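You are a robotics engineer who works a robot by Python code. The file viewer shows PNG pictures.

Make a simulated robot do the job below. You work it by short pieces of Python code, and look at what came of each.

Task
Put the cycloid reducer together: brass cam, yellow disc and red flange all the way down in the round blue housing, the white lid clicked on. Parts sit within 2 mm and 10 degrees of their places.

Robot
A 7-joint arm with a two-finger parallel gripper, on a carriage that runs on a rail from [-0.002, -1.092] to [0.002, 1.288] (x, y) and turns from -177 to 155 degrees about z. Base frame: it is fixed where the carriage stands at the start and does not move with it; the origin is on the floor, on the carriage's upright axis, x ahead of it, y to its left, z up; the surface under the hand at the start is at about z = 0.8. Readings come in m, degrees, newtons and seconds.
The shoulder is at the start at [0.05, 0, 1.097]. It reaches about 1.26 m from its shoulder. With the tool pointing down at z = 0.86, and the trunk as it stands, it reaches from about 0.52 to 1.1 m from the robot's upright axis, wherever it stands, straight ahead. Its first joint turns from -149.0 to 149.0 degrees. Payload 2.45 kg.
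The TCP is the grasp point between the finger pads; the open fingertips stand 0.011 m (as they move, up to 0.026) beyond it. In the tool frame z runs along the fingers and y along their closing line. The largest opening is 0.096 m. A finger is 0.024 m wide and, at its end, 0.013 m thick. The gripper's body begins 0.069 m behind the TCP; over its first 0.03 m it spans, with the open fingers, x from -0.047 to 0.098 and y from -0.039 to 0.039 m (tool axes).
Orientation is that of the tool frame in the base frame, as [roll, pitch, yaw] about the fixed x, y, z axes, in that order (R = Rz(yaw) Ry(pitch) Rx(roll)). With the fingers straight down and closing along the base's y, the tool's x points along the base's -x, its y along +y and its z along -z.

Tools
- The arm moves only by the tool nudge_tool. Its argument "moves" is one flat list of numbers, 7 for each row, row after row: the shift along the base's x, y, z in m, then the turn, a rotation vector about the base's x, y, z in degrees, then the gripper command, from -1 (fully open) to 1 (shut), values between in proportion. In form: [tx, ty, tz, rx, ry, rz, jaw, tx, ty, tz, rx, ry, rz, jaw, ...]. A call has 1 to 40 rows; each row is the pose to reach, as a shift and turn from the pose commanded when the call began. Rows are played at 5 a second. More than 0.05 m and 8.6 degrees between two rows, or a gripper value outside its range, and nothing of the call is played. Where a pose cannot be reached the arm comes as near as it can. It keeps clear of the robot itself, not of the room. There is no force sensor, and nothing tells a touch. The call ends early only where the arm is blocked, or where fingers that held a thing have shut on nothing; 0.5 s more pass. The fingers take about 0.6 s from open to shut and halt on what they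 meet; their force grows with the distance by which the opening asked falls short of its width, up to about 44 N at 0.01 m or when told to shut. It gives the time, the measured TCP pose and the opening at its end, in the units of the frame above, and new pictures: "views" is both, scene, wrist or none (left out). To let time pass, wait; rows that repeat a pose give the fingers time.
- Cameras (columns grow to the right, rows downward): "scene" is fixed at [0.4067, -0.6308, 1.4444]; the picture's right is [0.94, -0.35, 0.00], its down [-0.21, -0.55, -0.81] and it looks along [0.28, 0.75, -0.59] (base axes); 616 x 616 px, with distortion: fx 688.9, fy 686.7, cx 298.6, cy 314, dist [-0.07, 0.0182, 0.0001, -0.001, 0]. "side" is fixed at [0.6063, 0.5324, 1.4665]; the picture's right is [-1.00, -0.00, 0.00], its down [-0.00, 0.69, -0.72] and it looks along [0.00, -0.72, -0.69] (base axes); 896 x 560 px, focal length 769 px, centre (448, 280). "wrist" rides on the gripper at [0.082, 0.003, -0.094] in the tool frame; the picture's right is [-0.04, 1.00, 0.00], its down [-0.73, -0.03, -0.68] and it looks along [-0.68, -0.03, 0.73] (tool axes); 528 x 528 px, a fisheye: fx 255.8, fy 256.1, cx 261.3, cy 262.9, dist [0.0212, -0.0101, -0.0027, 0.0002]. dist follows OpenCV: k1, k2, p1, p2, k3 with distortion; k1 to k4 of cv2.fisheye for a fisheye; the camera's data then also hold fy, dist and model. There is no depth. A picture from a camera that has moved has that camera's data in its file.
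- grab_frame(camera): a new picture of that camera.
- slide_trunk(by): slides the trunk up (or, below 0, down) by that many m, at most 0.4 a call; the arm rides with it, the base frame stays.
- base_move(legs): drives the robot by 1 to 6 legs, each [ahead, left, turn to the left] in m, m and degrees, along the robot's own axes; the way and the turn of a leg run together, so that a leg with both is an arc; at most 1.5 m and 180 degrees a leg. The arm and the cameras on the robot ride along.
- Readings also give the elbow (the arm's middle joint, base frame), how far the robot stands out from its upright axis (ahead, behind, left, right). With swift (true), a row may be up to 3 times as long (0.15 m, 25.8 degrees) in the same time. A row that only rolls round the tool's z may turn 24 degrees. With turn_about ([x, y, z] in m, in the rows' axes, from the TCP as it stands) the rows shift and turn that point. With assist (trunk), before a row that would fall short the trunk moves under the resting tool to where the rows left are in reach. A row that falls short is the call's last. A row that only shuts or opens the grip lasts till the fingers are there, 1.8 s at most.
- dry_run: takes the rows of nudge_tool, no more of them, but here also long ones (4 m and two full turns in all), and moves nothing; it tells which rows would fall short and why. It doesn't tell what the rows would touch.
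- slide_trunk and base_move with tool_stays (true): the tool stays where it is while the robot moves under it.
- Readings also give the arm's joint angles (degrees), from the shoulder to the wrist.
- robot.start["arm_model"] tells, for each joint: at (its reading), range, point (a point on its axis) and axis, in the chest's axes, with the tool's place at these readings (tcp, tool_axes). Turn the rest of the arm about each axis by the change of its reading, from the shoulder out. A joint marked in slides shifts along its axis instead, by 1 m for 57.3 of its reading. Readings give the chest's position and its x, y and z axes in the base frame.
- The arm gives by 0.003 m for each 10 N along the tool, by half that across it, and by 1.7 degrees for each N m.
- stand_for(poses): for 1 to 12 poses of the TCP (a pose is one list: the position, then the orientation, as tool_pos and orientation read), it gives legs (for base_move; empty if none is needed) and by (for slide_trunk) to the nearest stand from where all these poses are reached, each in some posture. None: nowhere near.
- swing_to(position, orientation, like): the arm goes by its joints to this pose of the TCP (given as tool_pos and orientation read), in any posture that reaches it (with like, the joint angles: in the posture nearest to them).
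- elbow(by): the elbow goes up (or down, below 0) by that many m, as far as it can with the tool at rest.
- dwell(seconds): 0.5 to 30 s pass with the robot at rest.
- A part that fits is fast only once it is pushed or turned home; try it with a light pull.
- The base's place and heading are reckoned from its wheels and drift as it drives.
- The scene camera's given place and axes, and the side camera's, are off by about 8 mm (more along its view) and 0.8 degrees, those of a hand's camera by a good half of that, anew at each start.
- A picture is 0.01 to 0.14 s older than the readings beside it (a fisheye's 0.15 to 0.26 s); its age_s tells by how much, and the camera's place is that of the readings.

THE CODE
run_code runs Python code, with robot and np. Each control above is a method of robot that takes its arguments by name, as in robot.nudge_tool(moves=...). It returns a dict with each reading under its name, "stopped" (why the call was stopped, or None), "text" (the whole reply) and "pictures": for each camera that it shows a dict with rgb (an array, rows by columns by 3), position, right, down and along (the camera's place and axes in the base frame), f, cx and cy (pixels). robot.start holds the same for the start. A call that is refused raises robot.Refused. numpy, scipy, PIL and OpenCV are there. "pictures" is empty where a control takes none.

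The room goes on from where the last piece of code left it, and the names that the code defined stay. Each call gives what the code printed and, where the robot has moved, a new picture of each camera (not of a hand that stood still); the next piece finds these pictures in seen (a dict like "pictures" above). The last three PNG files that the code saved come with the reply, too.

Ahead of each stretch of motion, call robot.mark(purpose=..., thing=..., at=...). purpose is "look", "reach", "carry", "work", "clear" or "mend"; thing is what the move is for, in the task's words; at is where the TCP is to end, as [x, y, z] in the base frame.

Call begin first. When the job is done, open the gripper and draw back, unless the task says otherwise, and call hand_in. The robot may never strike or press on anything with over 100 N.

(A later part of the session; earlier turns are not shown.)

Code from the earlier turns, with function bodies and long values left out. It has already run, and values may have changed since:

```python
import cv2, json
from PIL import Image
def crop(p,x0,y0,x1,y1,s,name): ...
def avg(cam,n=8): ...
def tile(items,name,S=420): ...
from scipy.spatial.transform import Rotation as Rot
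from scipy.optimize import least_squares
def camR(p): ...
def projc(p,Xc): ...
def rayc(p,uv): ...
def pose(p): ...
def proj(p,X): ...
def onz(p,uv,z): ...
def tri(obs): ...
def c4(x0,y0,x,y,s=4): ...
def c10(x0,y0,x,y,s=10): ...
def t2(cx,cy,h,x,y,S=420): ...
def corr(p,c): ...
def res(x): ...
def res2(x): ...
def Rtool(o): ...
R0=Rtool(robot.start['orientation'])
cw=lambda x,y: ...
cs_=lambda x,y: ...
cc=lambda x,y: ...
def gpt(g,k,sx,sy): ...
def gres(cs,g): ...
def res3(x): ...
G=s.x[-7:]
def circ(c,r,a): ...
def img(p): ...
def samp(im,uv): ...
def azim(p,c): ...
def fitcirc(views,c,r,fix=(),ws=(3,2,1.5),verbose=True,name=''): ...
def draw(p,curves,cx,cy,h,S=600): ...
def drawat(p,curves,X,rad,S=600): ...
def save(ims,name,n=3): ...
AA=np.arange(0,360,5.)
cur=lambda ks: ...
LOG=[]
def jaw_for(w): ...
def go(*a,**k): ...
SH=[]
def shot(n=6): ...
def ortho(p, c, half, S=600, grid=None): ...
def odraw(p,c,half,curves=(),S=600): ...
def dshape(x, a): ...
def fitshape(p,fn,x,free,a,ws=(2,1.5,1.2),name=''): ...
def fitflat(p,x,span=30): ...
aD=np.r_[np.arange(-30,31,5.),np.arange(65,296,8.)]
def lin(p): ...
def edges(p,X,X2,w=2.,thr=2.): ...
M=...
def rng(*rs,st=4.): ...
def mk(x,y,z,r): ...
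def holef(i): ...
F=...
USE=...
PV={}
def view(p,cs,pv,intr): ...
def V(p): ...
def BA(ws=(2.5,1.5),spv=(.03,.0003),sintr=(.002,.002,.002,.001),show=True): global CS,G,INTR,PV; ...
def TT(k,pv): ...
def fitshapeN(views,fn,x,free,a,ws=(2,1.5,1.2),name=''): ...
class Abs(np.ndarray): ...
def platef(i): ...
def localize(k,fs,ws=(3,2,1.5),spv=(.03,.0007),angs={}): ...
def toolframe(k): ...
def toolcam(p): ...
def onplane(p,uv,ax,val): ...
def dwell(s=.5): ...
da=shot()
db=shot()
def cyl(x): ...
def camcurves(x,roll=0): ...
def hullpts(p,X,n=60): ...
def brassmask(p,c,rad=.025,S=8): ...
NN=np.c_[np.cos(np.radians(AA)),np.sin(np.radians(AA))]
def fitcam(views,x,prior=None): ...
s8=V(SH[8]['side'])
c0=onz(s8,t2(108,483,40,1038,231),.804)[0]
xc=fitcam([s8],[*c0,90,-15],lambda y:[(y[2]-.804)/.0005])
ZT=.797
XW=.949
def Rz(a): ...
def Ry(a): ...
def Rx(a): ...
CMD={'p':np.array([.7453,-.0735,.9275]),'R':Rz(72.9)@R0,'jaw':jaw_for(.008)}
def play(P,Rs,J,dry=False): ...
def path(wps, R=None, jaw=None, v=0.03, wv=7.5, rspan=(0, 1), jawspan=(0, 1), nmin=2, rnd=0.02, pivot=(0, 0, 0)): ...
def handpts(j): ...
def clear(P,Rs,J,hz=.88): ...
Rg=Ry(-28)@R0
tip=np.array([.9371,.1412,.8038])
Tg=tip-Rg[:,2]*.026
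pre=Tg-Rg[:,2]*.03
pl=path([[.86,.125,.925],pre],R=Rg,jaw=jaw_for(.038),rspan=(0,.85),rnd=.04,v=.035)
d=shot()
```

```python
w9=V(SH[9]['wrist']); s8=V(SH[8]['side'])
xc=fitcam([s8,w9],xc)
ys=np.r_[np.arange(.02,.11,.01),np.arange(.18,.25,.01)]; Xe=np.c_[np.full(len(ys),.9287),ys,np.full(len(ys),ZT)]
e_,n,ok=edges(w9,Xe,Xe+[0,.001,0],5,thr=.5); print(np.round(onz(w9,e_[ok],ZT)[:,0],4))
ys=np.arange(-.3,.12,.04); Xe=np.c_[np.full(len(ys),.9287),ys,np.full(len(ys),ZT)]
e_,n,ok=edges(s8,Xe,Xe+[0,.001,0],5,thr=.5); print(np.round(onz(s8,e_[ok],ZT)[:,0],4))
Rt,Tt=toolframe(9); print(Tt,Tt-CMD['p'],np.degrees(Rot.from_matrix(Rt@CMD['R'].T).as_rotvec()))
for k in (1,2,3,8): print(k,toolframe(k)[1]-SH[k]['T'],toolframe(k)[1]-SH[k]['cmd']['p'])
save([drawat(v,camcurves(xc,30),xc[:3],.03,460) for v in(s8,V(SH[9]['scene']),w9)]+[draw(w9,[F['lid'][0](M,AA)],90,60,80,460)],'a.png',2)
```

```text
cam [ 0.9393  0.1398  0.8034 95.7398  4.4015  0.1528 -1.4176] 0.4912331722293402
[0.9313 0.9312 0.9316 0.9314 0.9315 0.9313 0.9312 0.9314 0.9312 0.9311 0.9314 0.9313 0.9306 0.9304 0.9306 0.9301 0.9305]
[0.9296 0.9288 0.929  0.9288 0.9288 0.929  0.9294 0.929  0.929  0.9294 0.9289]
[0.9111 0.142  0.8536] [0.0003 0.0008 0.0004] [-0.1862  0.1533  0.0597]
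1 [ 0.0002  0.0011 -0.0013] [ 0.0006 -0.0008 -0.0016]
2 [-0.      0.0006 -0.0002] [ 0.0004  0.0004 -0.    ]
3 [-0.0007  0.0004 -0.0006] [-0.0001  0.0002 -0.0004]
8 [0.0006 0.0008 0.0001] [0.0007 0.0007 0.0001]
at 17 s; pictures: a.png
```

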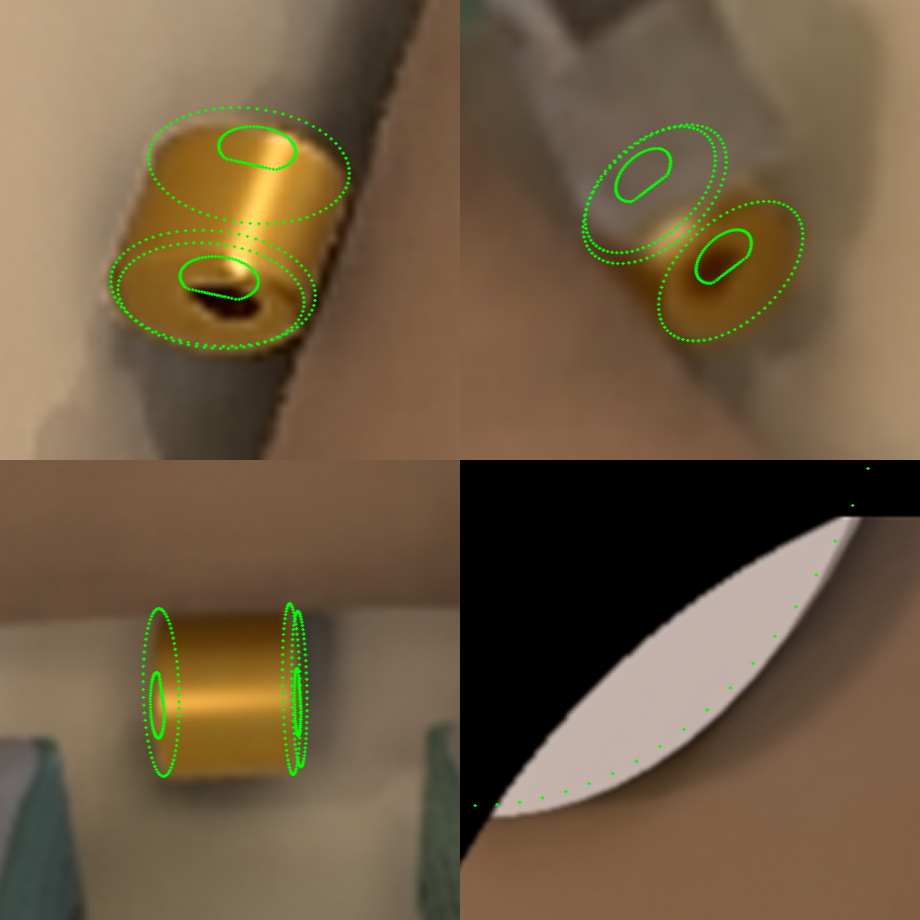

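```python
F['edge']=(lambda m,a:np.c_[np.full(len(a),.929),np.asarray(a)*.001,np.full(len(a),ZT)],np.r_[np.arange(10,110,6.),np.arange(180,250,6.)].view(Abs))
localize(9,['lid','edge'],ws=(6,3,1.5),spv=(.15,.0015))
w9=V(SH[9]['wrist'])
xc=fitcam([s8,w9],xc,lambda y:[(y[3]-90)/.1,y[4]/.1,(np.hypot(y[0]-.929,y[2]-ZT)-.011)/.0001])
Rt,Tt=toolframe(9); print(Tt,Tt-CMD['p'],np.degrees(Rot.from_matrix(Rt@CMD['R'].T).as_rotvec())); print('cam in tool',Rt.T@(xc[:3]-Tt))
def padcurves(Rt,Tt,w):
    out=[]
    for s in(-1,1):
        out+= [Tt+np.array([(x,s*w/2,.0262) for x in np.linspace(-.012,.012,13)]+[(x,s*(w/2+.0015*(.026-z)/.043),z) for x in(-.012,.012) for z in np.linspace(-.017,.026,15)])@Rt.T]
    return out
save([drawat(v,camcurves(xc,30)+padcurves(Rt,Tt,.038),xc[:3],.05,600) for v in(s8,V(SH[9]['scene']),w9,V(SH[9]['side']))],'a.png',2)
```

```text
pv 9 [ 0.067 -0.006 -0.067] [-1.49  0.36 -0.43] n 31 med 0.12
cam [ 0.9391  0.14    0.8023 90.0049  0.001   0.2333 -1.0513] 0.3588536067046839
[0.9096 0.1424 0.8532] [-0.0012  0.0012 -0.    ] [-0.1193  0.1475 -0.0072]
cam in tool [-0.0023 -0.0022  0.0588]
at 17 s; pictures: a.png
```

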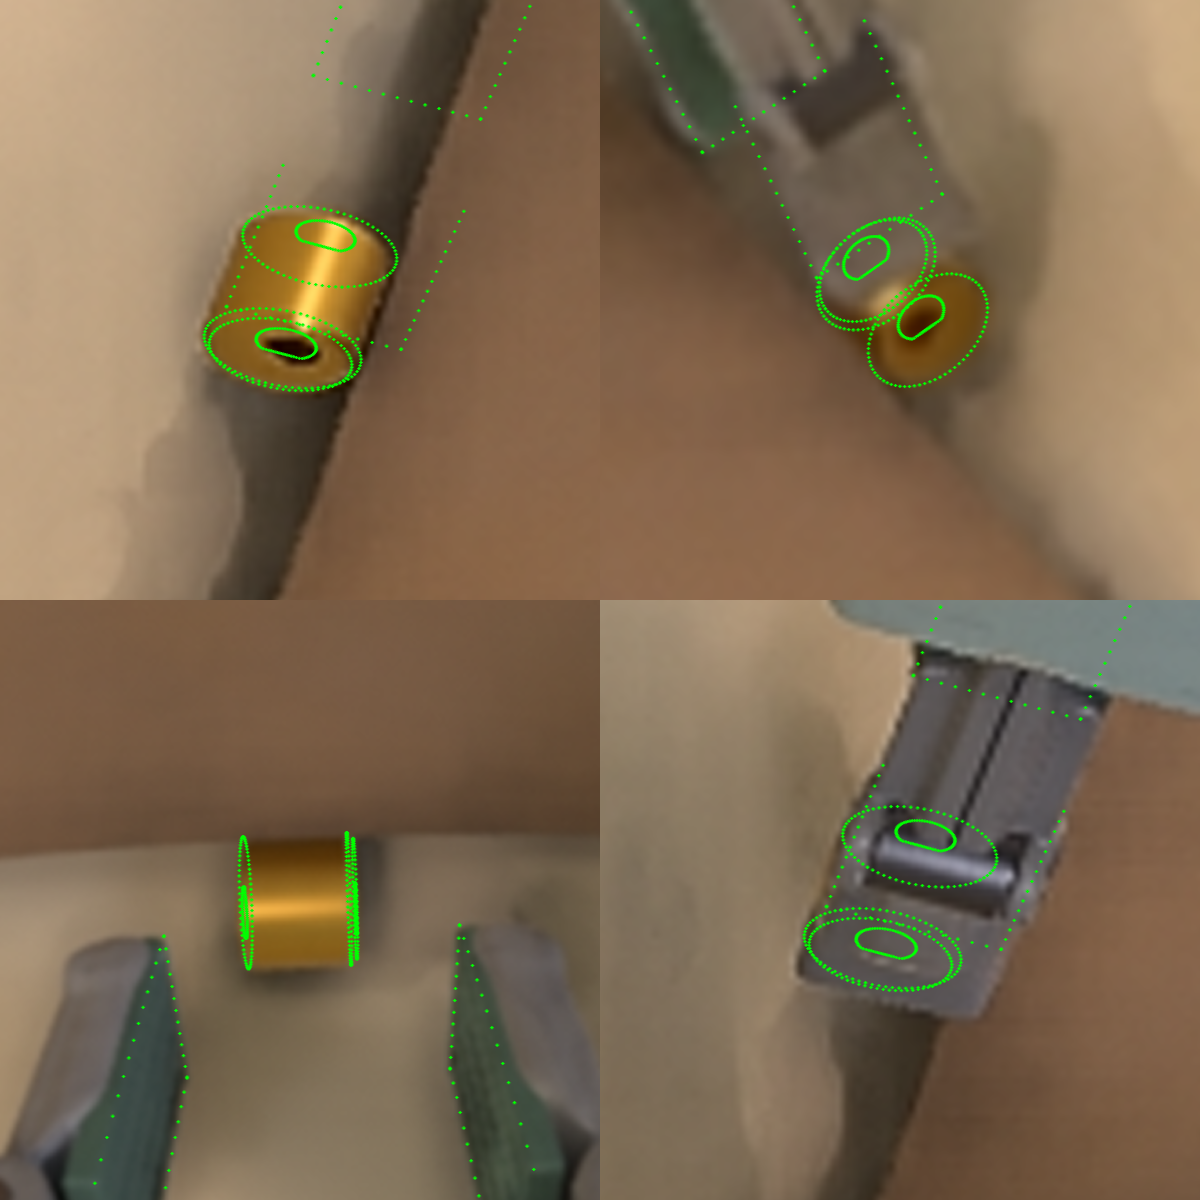

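```python
off=Tt-CMD['p']
tip=np.array([.9376,.1400,.8036]); Tg=tip-Rg[:,2]*.026-off
r=go([Tg],v=.01); dwell(); d=shot(); PV[10]=PV[9].copy()
localize(10,['lid','edge'],ws=(5,3,1.5),spv=(.15,.0015)); w=V(d['wrist'])
Rt,Tt=toolframe(10); print(Tt,Tt-CMD['p']); print('cam in tool',Rt.T@(xc[:3]-Tt)); pc=np.vstack(padcurves(Rt,Tt,.038)); print('lowest',pc[:,2].min(),'far',pc[:,0].max())
save([drawat(v,camcurves(xc,30)+padcurves(Rt,Tt,.038),xc[:3],.04,600) for v in(V(d['scene']),w)],'a.png',2)
```

```text
rows 5 cmd [0.9266 0.1388 0.8266] got [0.9272, 0.1388, 0.829] [-179.9, 27.8, -180.0] w 0.037 stopped None t 17.9 
 err mm [ 0.6 -0.   2.4] deg [-0.09  0.2  -0.05]
dwell [0.9272, 0.1387, 0.829] [180.0, 27.8, -180.0] 0.037 18.4
shot 10 mount [ 0.0817  0.0066 -0.0938]
pv 10 [ 0.007  0.004 -0.004] [-0.63  0.   -1.05] n 26 med 0.07
[0.9268 0.1416 0.8262] [ 0.0002  0.0028 -0.0003]
cam in tool [ 0.0003 -0.0016  0.027 ]
lowest 0.7974615740721941 far 0.9496972805000679
at 18 s; pictures: scene, wrist, side, a.png
```

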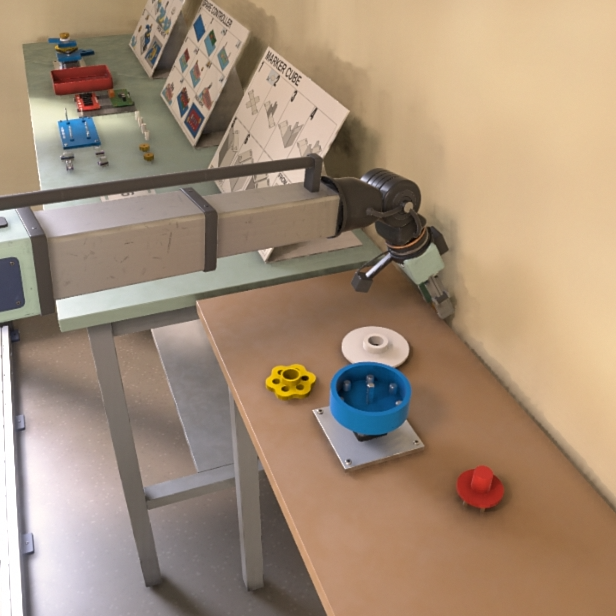

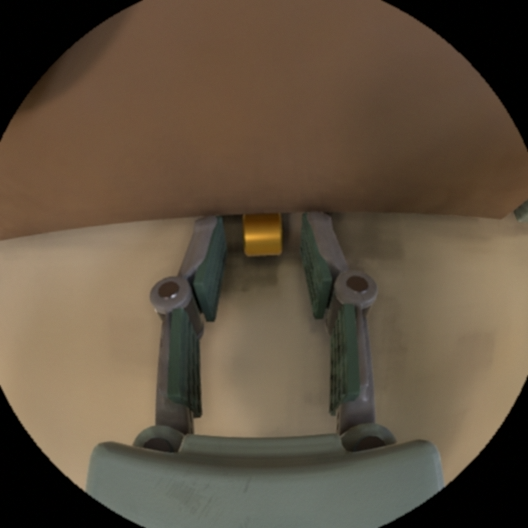

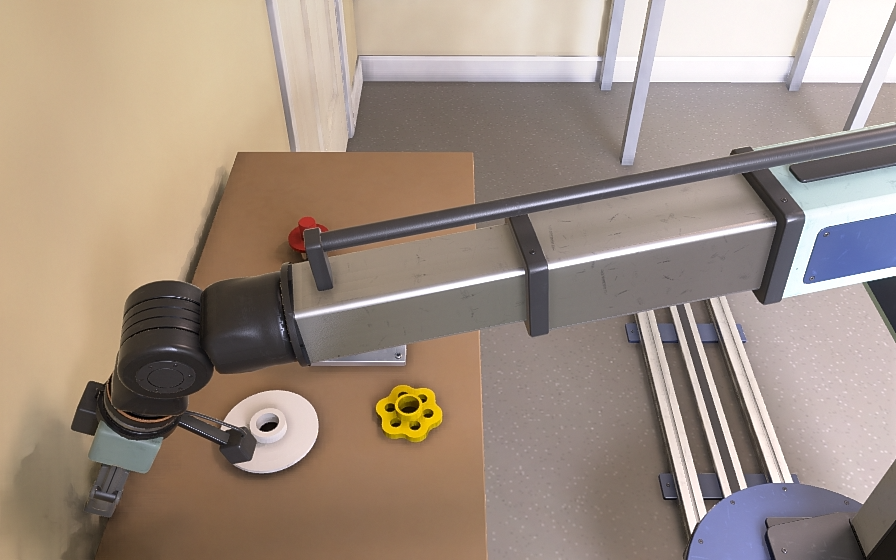

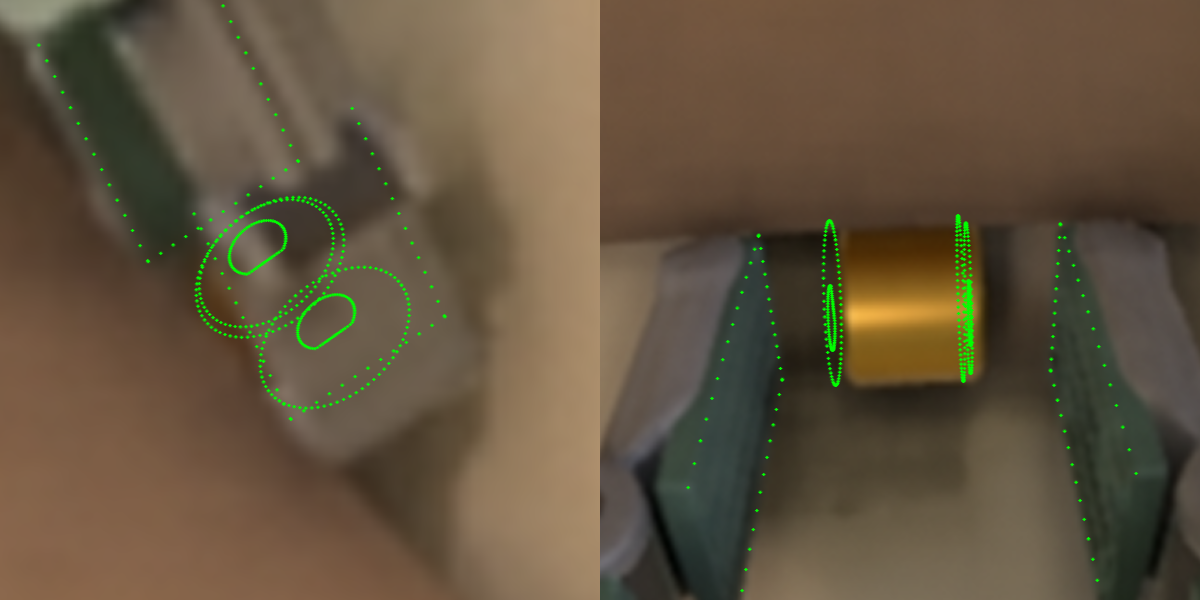

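```python
def grip(*ws): return play([CMD['p']]*len(ws),[CMD['R']]*len(ws),[jaw_for(w) for w in ws])
r=grip(.0235,.0135); dwell(); da=shot()
p=CMD['p'].copy()
r=go([p+[-.002,0,.012],p+[-.03,-.005,.018]],v=.01,rnd=.008); dwell(); db=shot()
tile([(SH[10]['wrist'],263,240,50),(da['wrist'],263,240,50),(db['wrist'],263,240,50)],'a.png',460)
```

```text
rows 2 cmd [0.9266 0.1388 0.8266] got [0.9276, 0.1387, 0.8292] [-179.9, 28.0, -179.9] w 0.0176 stopped None t 19.4 
 err mm [ 1.  -0.1  2.6] deg [-0.09 -0.    0.05]
dwell [0.9276, 0.1387, 0.8291] [-179.9, 28.0, -179.9] 0.0176 19.9
shot 11 mount [ 0.0818  0.0041 -0.0937]
rows 6 cmd [0.8966 0.1338 0.8446] got [0.8961, 0.1336, 0.846] [-180.0, 27.9, -179.8] w 0.0176 stopped None t 21.6 
 err mm [-0.5 -0.2  1.4] deg [-0.   0.1  0.2]
dwell [0.8962, 0.1335, 0.8457] [-180.0, 27.9, -179.8] 0.0176 22.1
shot 12 mount [ 0.0806  0.0047 -0.0933]
at 22 s; pictures: scene, wrist, side, a.png
```

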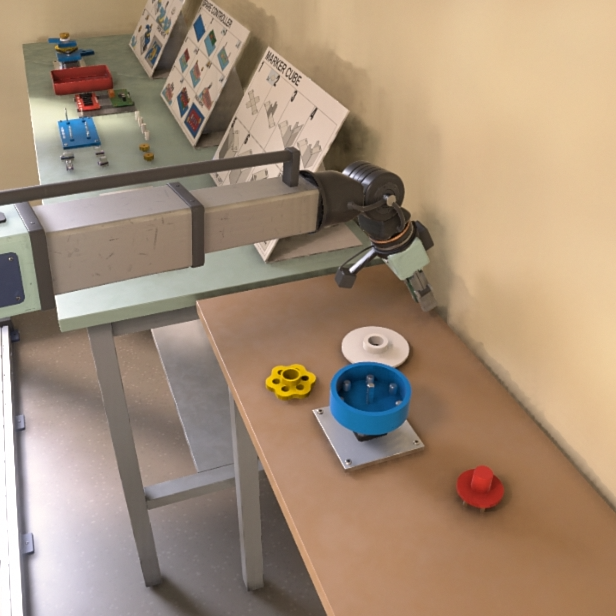

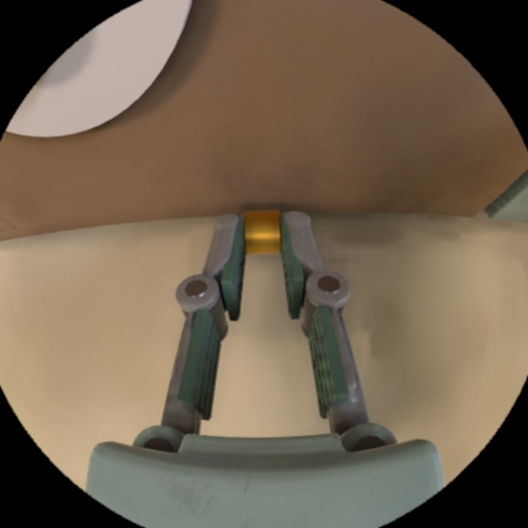

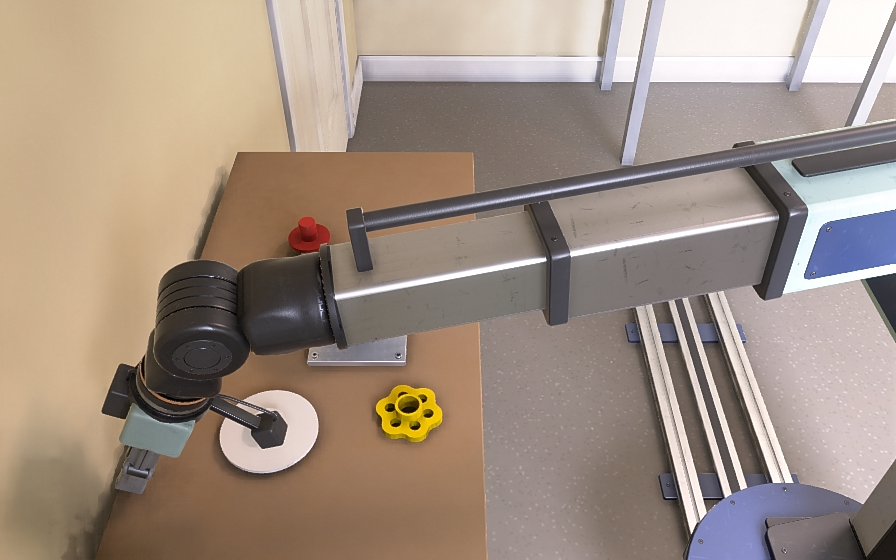

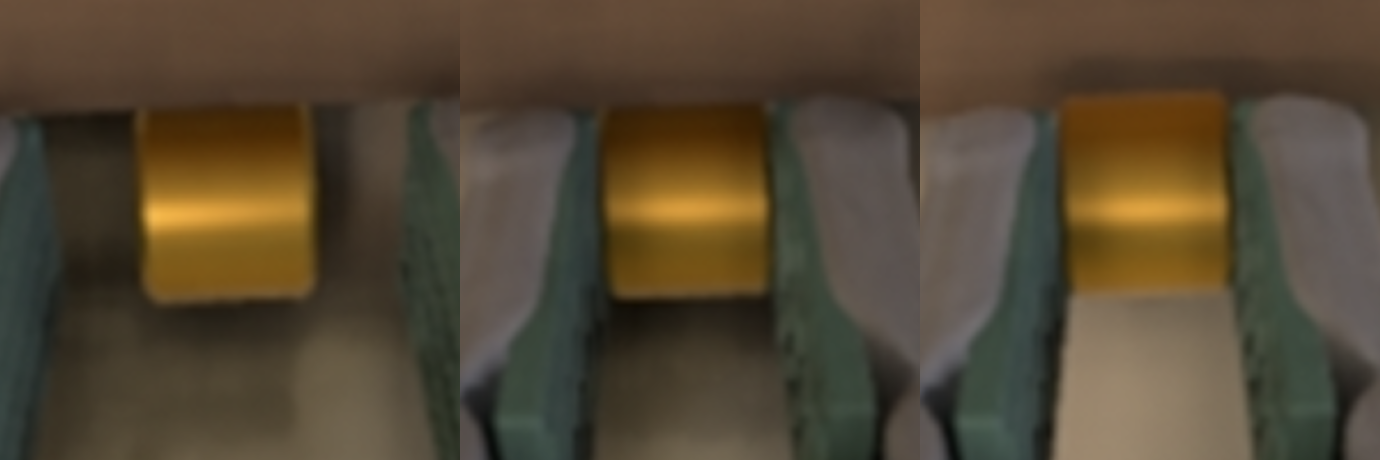

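```python
def holefn(x,a):
    c,u,s,t=cyl([x[0],x[1],x[2],x[4],x[5]]); hd=np.cos(np.radians(x[3]))*t+np.sin(np.radians(x[3]))*s; D=dshape([0,0,0,.0042,.0031,180],a)
    return c+u*.009+(D[:,:1]+.0035)*hd+D[:,1:2]*np.cross(u,hd)
x1=fitcam([s8],xc,lambda y:[(y[3]-90)/.1,y[4]/.1,(y[2]-.8023)/.0001])
xr=fitshapeN([s8],holefn,[*x1[:3],35,90,0],[3],aD,name='roll'); fitshapeN([s8],holefn,[*x1[:3],35,90,0],[0,2,3],aD,name='roll free')
tc=toolcam(SH[12]['wrist']); xin=fitcam([tc],[0,0,.028,90,0],lambda y:[(y[3]-90)/.1,y[4]/.1,(y[0]-.0003)/.0005])
roll=xr[3]; Rp=Ry(float(np.clip(roll-28,-5,10)))@R0; piv=xin[:3]
spot=np.array([.848,-.02,ZT+.011])
pl=path([[.89,.04,.824],spot+[0,0,.016],spot+[0,0,.0025]],R=Rp,rspan=(0,.7),pivot=piv,v=.02,rnd=.03)
assert clear(*pl)>.004
robot.mark(purpose='mend',thing='brass cam',at=[float(v) for v in pl[0][-1]])
r=play(*pl); dwell(); d=shot(); k=len(SH)-1
localize(k,['pl+x','pl+ye','lid','lidi'],ws=(6,3,1.5),spv=(.15,.0015)); Rt,Tt=toolframe(k); print('off',Tt-CMD['p'],'cam',Tt+Rt@piv)
xin2=fitcam([toolcam(d['wrist'])],xin,lambda y:[(y[3]-90)/.1,y[4]/.1,(y[0]-.0003)/.0005])
xc=np.r_[Tt+Rt@piv,90,0]
save([drawat(V(d[c]),camcurves(xc,0)+padcurves(Rt,Tt,.018),xc[:3],.04,460) for c in('side','scene','wrist')],'a.png')
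```

```text
cam [ 0.9387  0.1408  0.8023 90.0013 -0.0003  0.2302] 0.1827800584631494
roll [0.93873, 0.14078, 0.8023, 43.44758, 90.0, 0.0] n 40 med 0.3
roll free [0.93932, 0.14078, 0.80233, 52.69218, 90.0, 0.0] n 39 med 0.14
cam [ 0.0001  0.0002  0.0285 90.0016 -0.0055 -0.89  ] 0.2196407759568163
{'wall': -24.0, 'bench': 13.9, 'housing': 41.1, 'flange': 137.6, 'lid': 30.2, 'disc': 75.6}
Traceback (most recent call last):
  File "code26", line 11, in <module>
    assert clear(*pl)>.004
           ^^^^^^^^^^^^^^^
AssertionError
at 22 s; pictures: none, as the robot has not moved
```

```python
Rp=Ry(8)@R0; spot=np.array([.838,-.025,ZT+.011])
pl=path([[.875,.04,.828],spot+[0,0,.018],spot+[0,0,.0025]],R=Rp,rspan=(.1,1),pivot=piv,v=.02,rnd=.03)
assert clear(*pl)>.004
robot.mark(purpose='mend',thing='brass cam',at=[float(v) for v in pl[0][-1]])
r=play(*pl); dwell(); d=shot(); k=len(SH)-1
localize(k,['pl+x','pl+ye','lid','lidi'],ws=(6,3,1.5),spv=(.15,.0015)); Rt,Tt=toolframe(k); print('off',Tt-CMD['p'],'cam',Tt+Rt@piv)
xin2=fitcam([toolcam(d['wrist'])],xin,lambda y:[(y[3]-90)/.1,y[4]/.1,(y[0]-.0003)/.0005])
xc=np.r_[Tt+Rt@piv,90,0]
save([drawat(V(d[c]),camcurves(xc,0)+padcurves(Rt,Tt,.018),xc[:3],.04,460) for c in('side','scene','wrist')],'a.png')
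```

```text
{'wall': 14.8, 'bench': 14.3, 'housing': 36.6, 'flange': 129.1, 'lid': 20.7, 'disc': 64.1}
rows 13 cmd [ 0.8421 -0.0252  0.8387] got [0.8425, -0.0254, 0.8386] [179.9, -8.2, -179.8] w 0.0176 stopped None t 25.1 
 err mm [ 0.4 -0.2 -0.1] deg [0.1  0.2  0.19]
dwell [0.8424, -0.0253, 0.8388] [179.9, -8.2, -179.8] 0.0176 25.6
shot 13 mount [ 0.0819  0.0049 -0.0951]
pv 13 [-0.012 -0.066  0.172] [0.93 0.7  0.26] n 106 med 0.08
off [ 0.0001  0.0013 -0.0001] cam [ 0.838  -0.0237  0.8105]
cam [ 0.0001  0.0001  0.0279 89.9921  0.002  -1.2918] 0.256775738851301
at 26 s; pictures: scene, wrist, side, a.png
```

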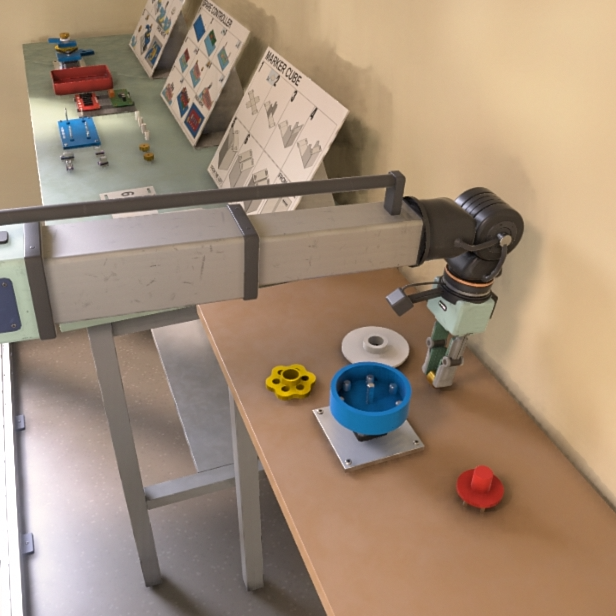

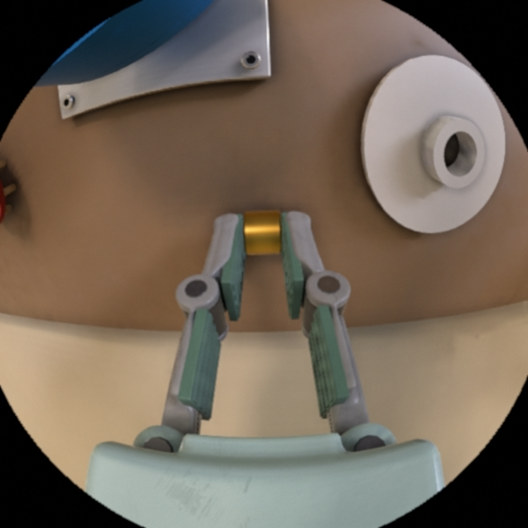

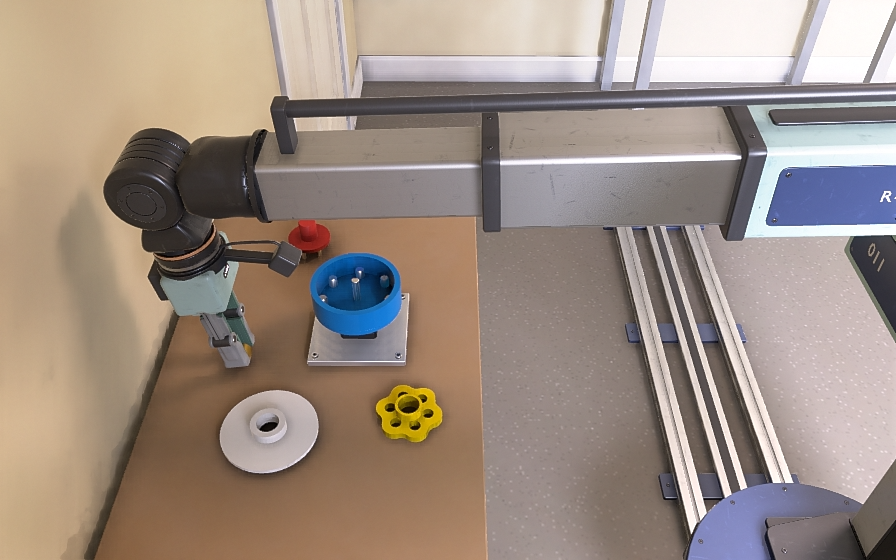

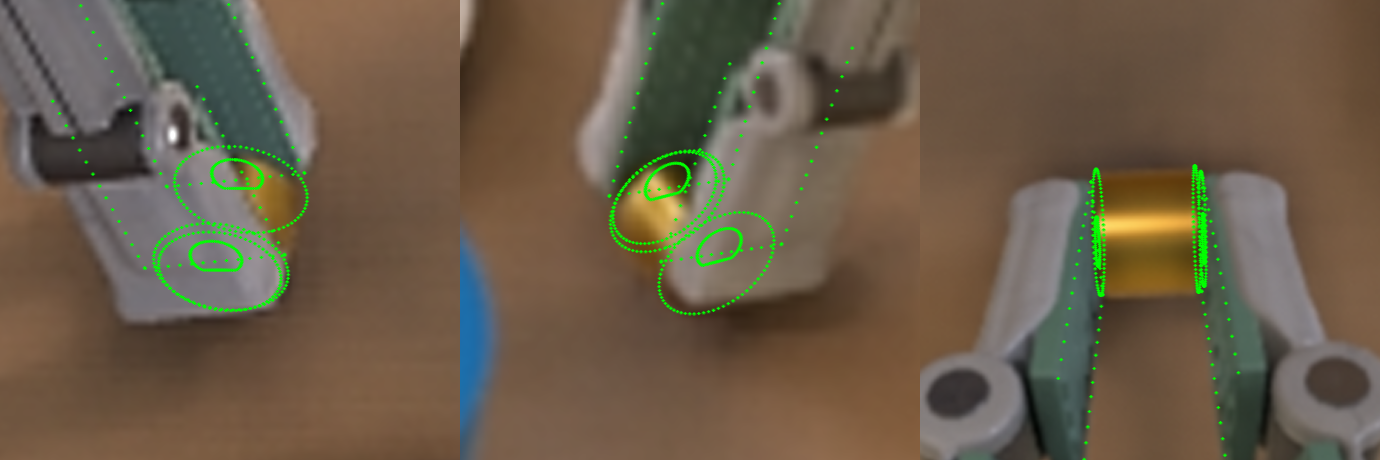

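```python
p=CMD['p'].copy()
r=play([p+[0,0,-.002],p+[0,0,-.0031],p+[0,0,-.0031],p+[0,0,-.0031]],[CMD['R']]*4,[CMD['jaw']]*3+[jaw_for(.026)])
dwell(.8); da=shot(); dwell(.6); db=shot()
save([drawat(V(d[c]),[],xc[:3],.04,460) for d in(da,db) for c in('side','scene','wrist')],'a.png')
```

```text
rows 4 cmd [ 0.8421 -0.0252  0.8356] got [0.8434, -0.0246, 0.8345] [179.9, -8.2, -179.8] w 0.0254 stopped None t 26.6 
 err mm [ 1.3  0.6 -1.1] deg [0.1  0.2  0.19]
dwell [0.8432, -0.0245, 0.8347] [179.9, -8.2, -179.8] 0.0254 27.5
shot 14 mount [ 0.0826  0.0043 -0.096 ]
dwell [0.8432, -0.0245, 0.8347] [179.9, -8.2, -179.8] 0.0254 28.1
shot 15 mount [ 0.0826  0.0043 -0.096 ]
at 28 s; pictures: scene, wrist, side, a.png
```

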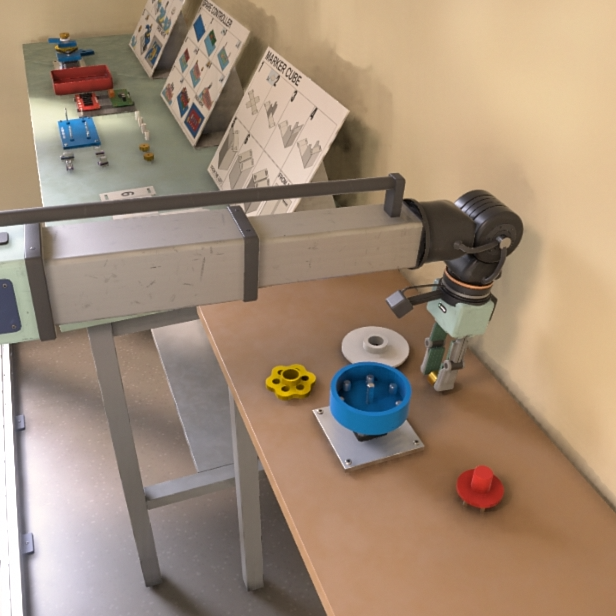

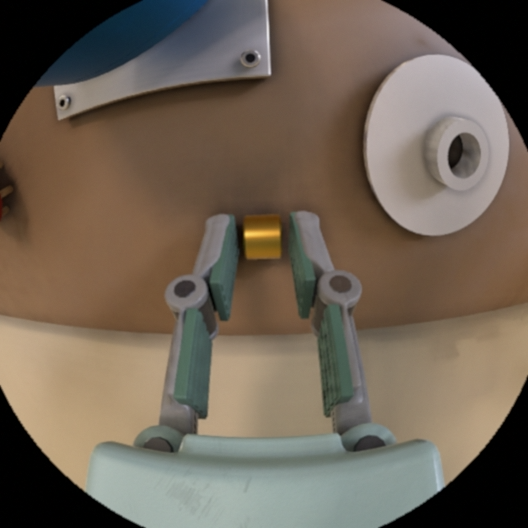

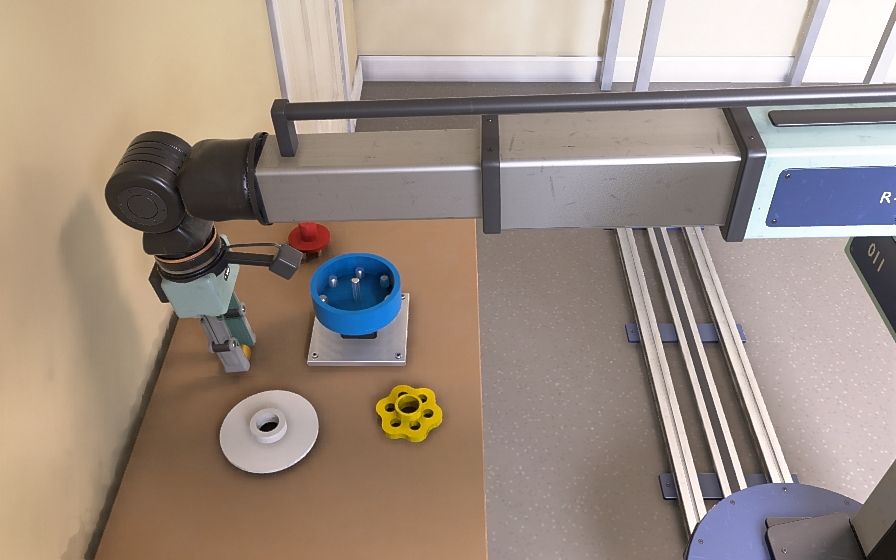

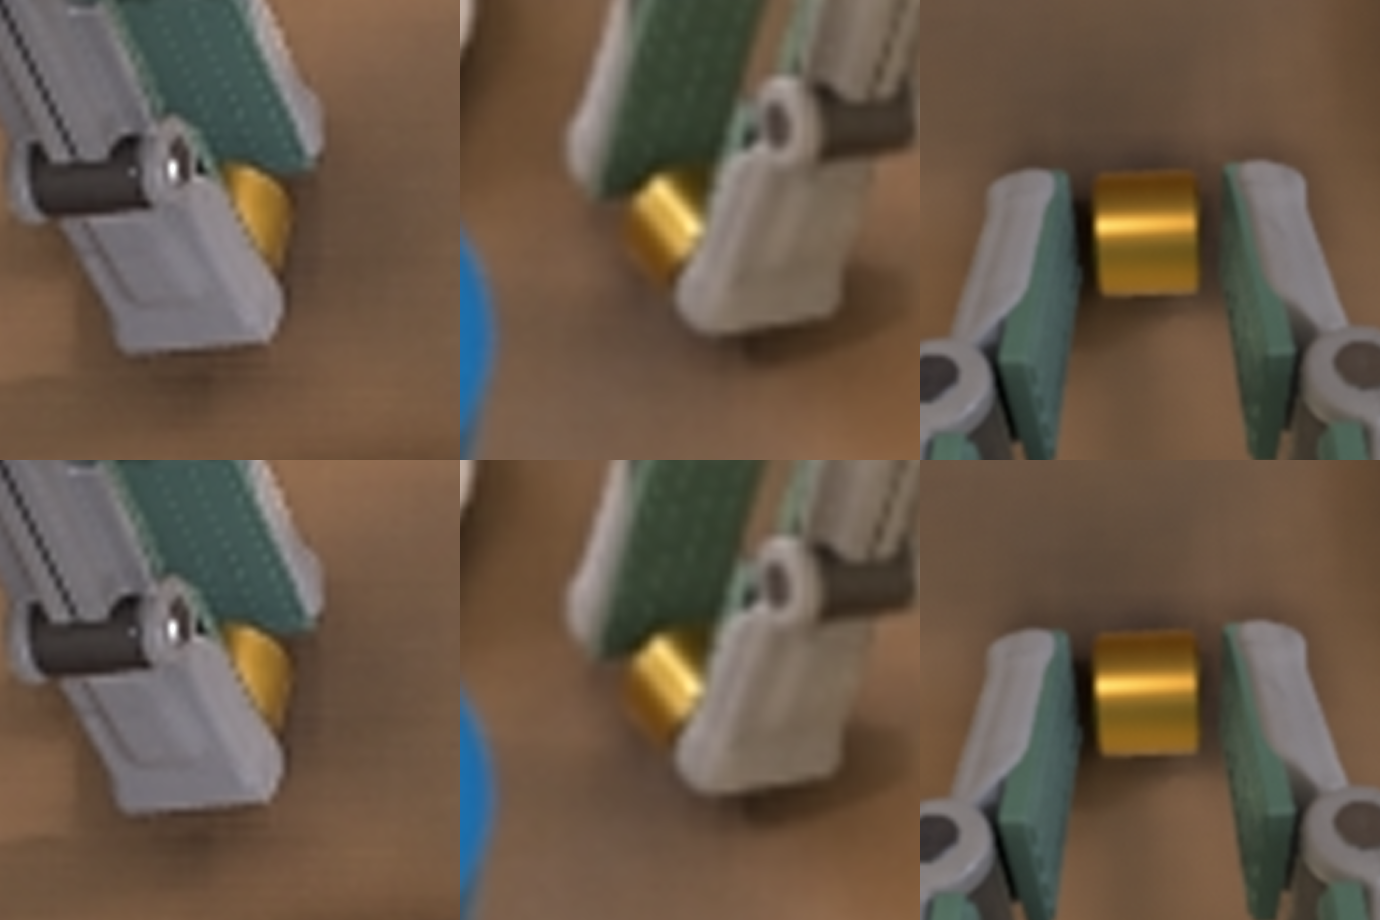

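```python
R1=Rx(-55)@Rz(90)@R0; TIP=np.array([0,0,.0262]); cc_=np.array([.8405,-.0237,ZT+.011])
pre=cc_-R1[:,2]*.03+[0,-.001,0]
t0=CMD['p']+CMD['R']@TIP
pl=path([t0+[0,0,.03],[.838,-.008,.842],pre],R=R1,jaw=jaw_for(.042),rspan=(.25,1),jawspan=(0,.5),pivot=TIP,v=.02,rnd=.012,wv=8.3)
assert clear(*pl)>.004; play(*pl,dry=True)
clear([cc_-R1@TIP],[R1],[jaw_for(.042)]); R2=Rx(35)@Rz(90)@R0; clear([cc_-[0,0,.002]-R2@TIP],[R2],[jaw_for(.042)])
robot.mark(purpose='mend',thing='brass cam',at=[float(v) for v in cc_-R1@TIP])
r=play(*pl); print(r['joint angles']); dwell(); d=shot(); k=len(SH)-1
xc=np.r_[cc_,90,0]
save([drawat(V(d[c]),camcurves(xc,0),xc[:3],.04,460) for c in('side','scene','wrist')],'a.png')
```

```text
{'wall': -44.6, 'bench': 11.6, 'housing': 34.0, 'flange': 129.3, 'lid': 13.8, 'disc': 100.0}
Traceback (most recent call last):
  File "code29", line 6, in <module>
    assert clear(*pl)>.004; play(*pl,dry=True)
           ^^^^^^^^^^^^^^^
AssertionError
at 28 s; pictures: none, as the robot has not moved
```

```python
def RE(e): return Rx(e[0])@Ry(e[1])@Rz(e[2])@R0
def path(wps,e=None,jaw=None,v=.03,wv=7.5,rspan=(0,1),jawspan=(0,1),nmin=2,rnd=.02,pivot=(0,0,0)):
    pivot=np.array(pivot,float); W=np.array([CMD['p']+CMD['R']@pivot]+[np.array(w,float) for w in wps]); dense=[W[0]]
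    for i in range(1,len(W)-1):
        a,b,c=W[i-1:i+2]; la,lc=np.linalg.norm(a-b),np.linalg.norm(c-b); d=min(rnd,la/2,lc/2)
        p0=b+(a-b)*d/la;p2=b+(c-b)*d/lc
        dense+=[(1-t)**2*p0+2*t*(1-t)*b+t*t*p2 for t in np.linspace(0,1,9)]
    dense=np.array(dense+[W[-1]]); s=np.r_[0,np.cumsum(np.linalg.norm(np.diff(dense,axis=0),axis=1)+1e-12)]; L=s[-1]
    e0=Rot.from_matrix(CMD['R']@R0.T).as_euler('XYZ',degrees=True); e=e0 if e is None else np.array(e,float); jaw=CMD['jaw'] if jaw is None else jaw
    n=int(max(nmin,np.ceil(1.34*L/v),np.ceil(1.34*np.linalg.norm(e-e0)/wv/(rspan[1]-rspan[0]))))
    t=np.arange(1,n+1)/n; a=.25; k=1/(1-a)
    u=np.where(t<a,k*t*t/(2*a),np.where(t>1-a,1-k*(1-t)**2/(2*a),k*(t-a/2)))
    P=np.stack([np.interp(u*L,s,dense[:,i]) for i in range(3)],1)
    f=lambda sp:np.clip((u-sp[0])/(sp[1]-sp[0]),0,1)
    Rs=np.array([RE(e0+(e-e0)*q) for q in f(rspan)])
    return P-Rs@pivot,Rs,CMD['jaw']+(jaw-CMD['jaw'])*f(jawspan)
pl=path([t0+[0,0,.03],[.838,-.008,.842],pre],e=[-55,0,90],jaw=jaw_for(.042),rspan=(.25,1),jawspan=(0,.5),pivot=TIP,v=.02,rnd=.012,wv=8.)
assert clear(*pl)>.004; play(*pl,dry=True)
clear([cc_-R1@TIP],[R1],[jaw_for(.042)]); R2=Rx(35)@Rz(90)@R0; clear([cc_-[0,0,.002]-R2@TIP],[R2],[jaw_for(.042)])
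robot.mark(purpose='mend',thing='brass cam',at=[float(v) for v in cc_-R1@TIP])
r=play(*pl); print(r['joint angles']); dwell(); d=shot(); k=len(SH)-1
xc=np.r_[cc_,90,0]
save([drawat(V(d[c]),camcurves(xc,0),xc[:3],.04,460) for c in('side','scene','wrist')],'a.png')
```

```text
{'wall': 8.1, 'bench': 11.5, 'housing': 34.0, 'flange': 129.3, 'lid': 13.9, 'disc': 99.9}
every row is in reach
{'wall': 53.5, 'bench': 1.3, 'housing': 55.1, 'flange': 160.2, 'lid': 7.1, 'disc': 113.0}
{'wall': 53.5, 'bench': 2.3, 'housing': 38.4, 'flange': 7.0, 'lid': 39.7, 'disc': 133.2}
rows 24 cmd [0.8405 0.0213 0.8402] got [0.8407, 0.0225, 0.8406] [-179.6, -55.1, -90.1] w 0.0427 stopped None t 33.3 
 err mm [0.2 1.2 0.4] deg [-0.1  -0.23  0.23]
[-14.2, 80.8, 10.8, 10.1, -53.2, -95.9, -74.2]
dwell [0.8408, 0.0225, 0.8405] [-179.6, -55.1, -90.1] 0.0427 33.8
shot 16 mount [ 0.0837  0.0021 -0.095 ]
at 34 s; pictures: scene, wrist, side, a.png
```

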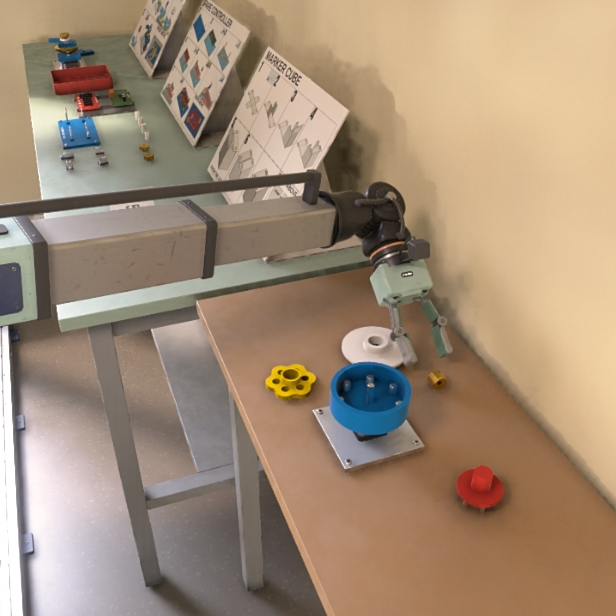

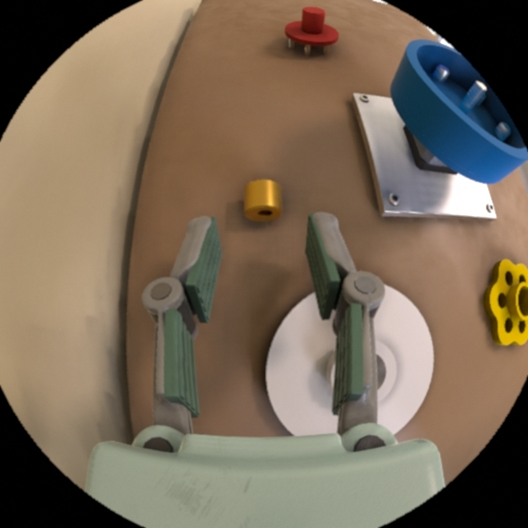

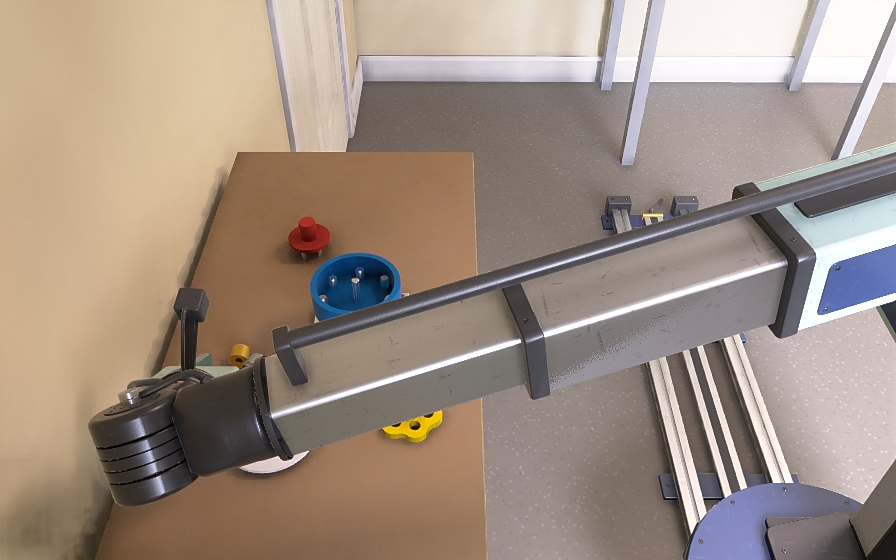

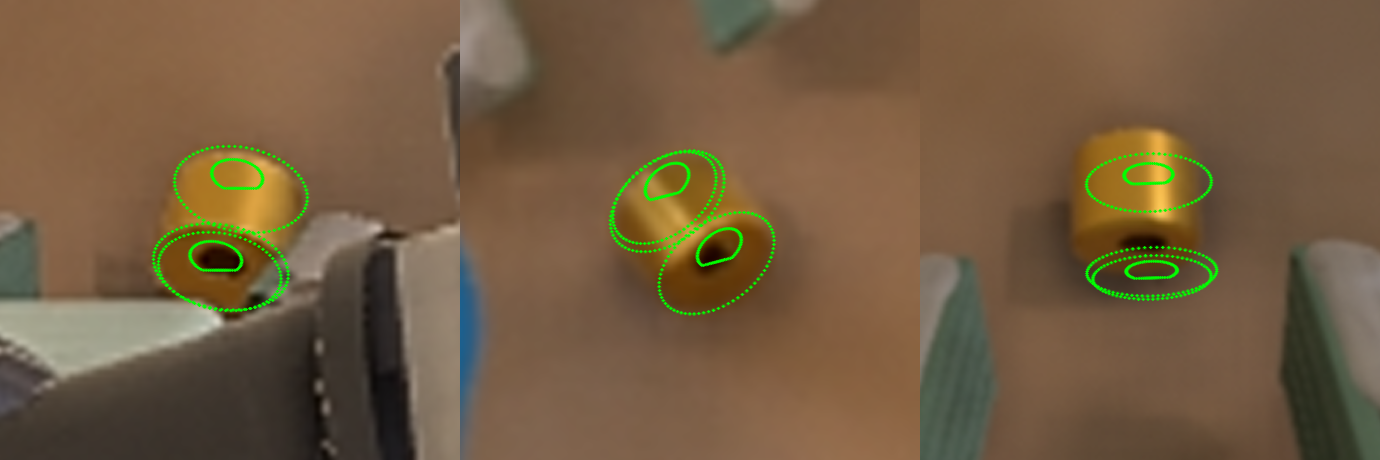

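```python
F['lid16']=(F['lid'][0],np.r_[np.arange(-45,45,4.),np.arange(135,215,4.)].view(Abs))
F['pl+y16']=(platef(1),np.arange(-50,51,5.).view(Abs))
PV[16]=np.r_[0,0,0,-.0015,.0045,0]
localize(16,['pl+x','pl+y16','lid16','fp','ft','rimi'],ws=(3,2,1.5),spv=(.3,.004)); w=V(SH[16]['wrist']); Rt,Tt=toolframe(16)
print('off',Tt-CMD['p'],np.degrees(Rot.from_matrix(Rt@CMD['R'].T).as_rotvec()))
xc=fitcam([w,V(SH[16]['scene'])],xc,lambda y:[(y[3]-90)/1,y[4]/.1,(y[2]-ZT-.011)/.0001])
Image.fromarray(draw(w,[F[f][0](M,np.arange(-55,56,3.)) for f in('pl+x','pl+y','pl-ye')]+[F[f][0](M,AA) for f in ('lid','lidh','fp','ft','rimo','rimi','shaft','di')]+camcurves(xc,0),330,220,220,1300)).save('a.png')
```

```text
pv 16 [-0.098  0.147  0.122] [-1.85  4.36 -3.3 ] n 165 med 0.17
off [ 0.0004  0.0034 -0.001 ] [-0.2449 -0.2009  0.3993]
cam [ 0.8413 -0.0233  0.8072 90.0252  0.0053  0.2247  0.4465] 0.23496283810916863
at 34 s; pictures: a.png
```

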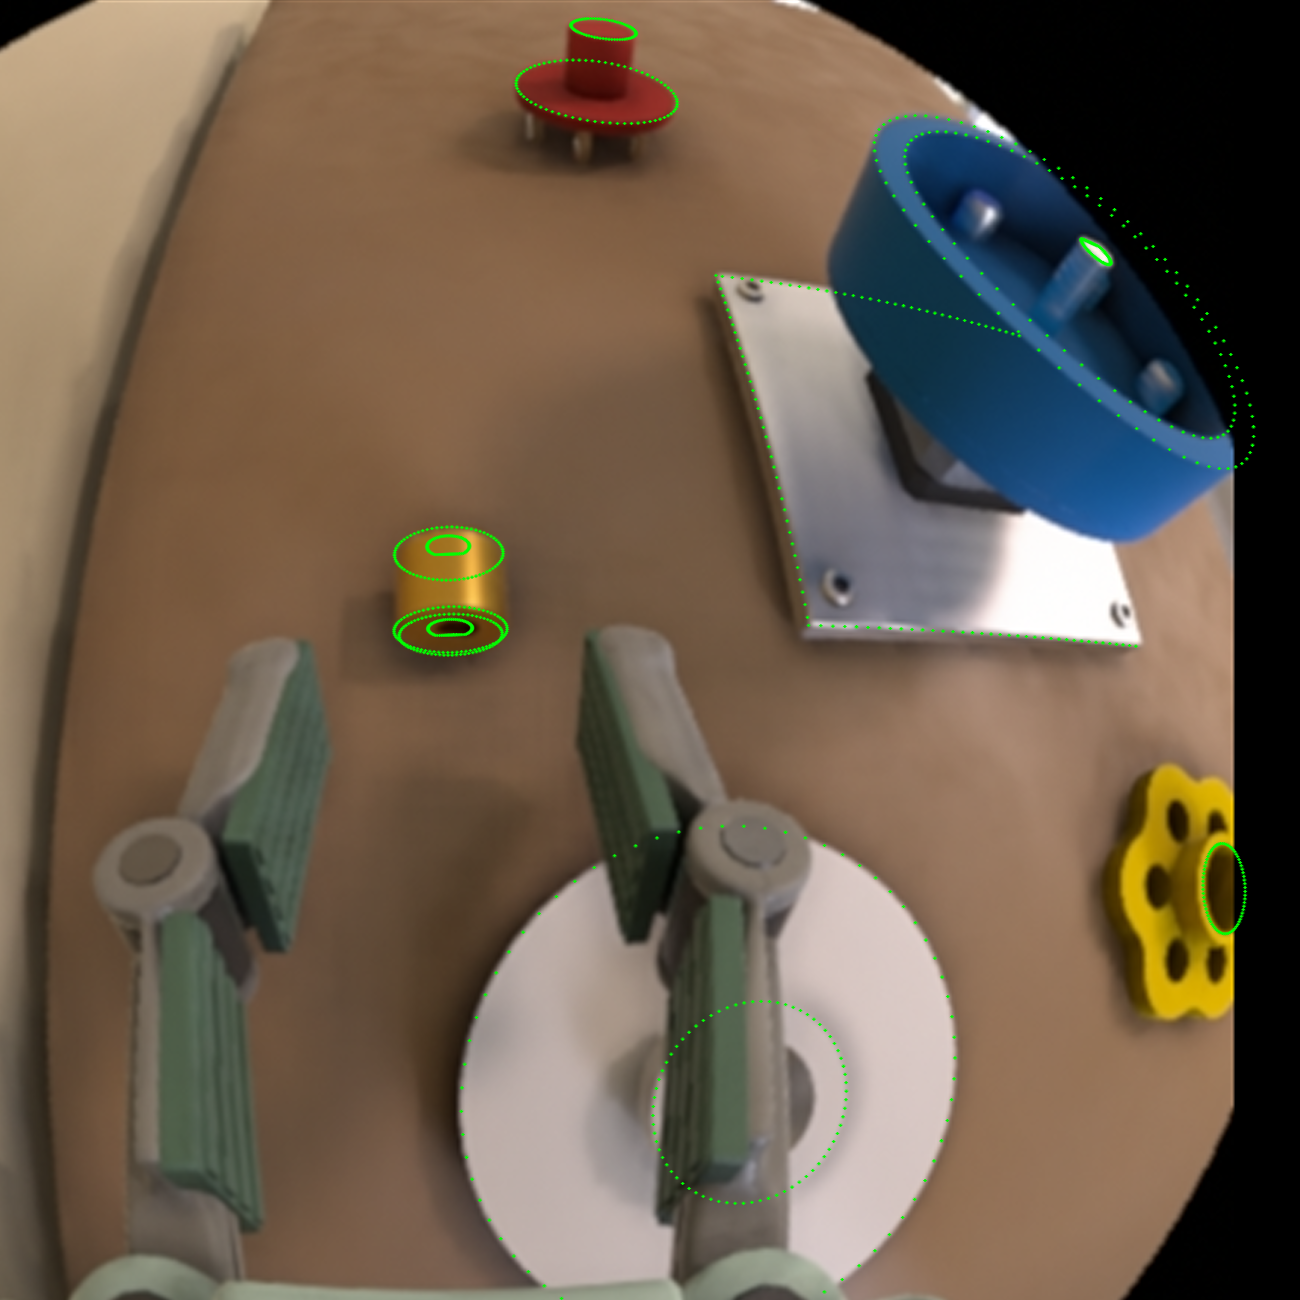

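```python
off=Tt-CMD['p']
r=go([np.array([.8412,-.0238,.8088])-off],pivot=TIP,v=.01); dwell(); d0=shot()
r=grip(.027,.0185); dwell(); da=shot()
r=go([CMD['p']+[0,0,.006]],v=.005); dwell(); db=shot(); dwell(1.5); dc=shot()
tile([(d['wrist'],263,240,50) for d in (d0,da,db,dc)]+[(d['scene'],435,375,30) for d in (da,dc)],'a.png',460)
```

```text
rows 5 cmd [ 0.8408 -0.0057  0.8249] got [0.8412, -0.0056, 0.8261] [-179.6, -55.1, -90.2] w 0.0427 stopped None t 35.1 
 err mm [0.4 0.1 1.2] deg [-0.1  -0.23  0.13]
dwell [0.8411, -0.0055, 0.826] [-179.5, -55.1, -90.2] 0.0427 35.6
shot 17 mount [ 0.0806  0.0026 -0.0946]
rows 2 cmd [ 0.8408 -0.0057  0.8249] got [0.8412, -0.0055, 0.8261] [-179.5, -55.1, -90.2] w 0.022 stopped None t 36.3 
 err mm [0.4 0.2 1.2] deg [-0.1  -0.29  0.21]
dwell [0.8412, -0.0055, 0.8261] [-179.5, -55.1, -90.2] 0.022 36.8
shot 18 mount [ 0.0805  0.0027 -0.0946]
rows 2 cmd [ 0.8408 -0.0057  0.8309] got [0.8413, -0.0051, 0.8317] [-179.6, -55.1, -90.2] w 0.022 stopped None t 37.7 
 err mm [0.5 0.6 0.8] deg [-0.1  -0.23  0.13]
dwell [0.8413, -0.0051, 0.8318] [-179.6, -55.1, -90.1] 0.022 38.2
shot 19 mount [ 0.0821  0.0019 -0.0962]
dwell [0.8414, -0.0051, 0.8317] [-179.6, -55.1, -90.1] 0.022 39.7
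shot 20 mount [ 0.0822  0.002  -0.0963]
at 40 s; pictures: scene, wrist, side, a.png
```

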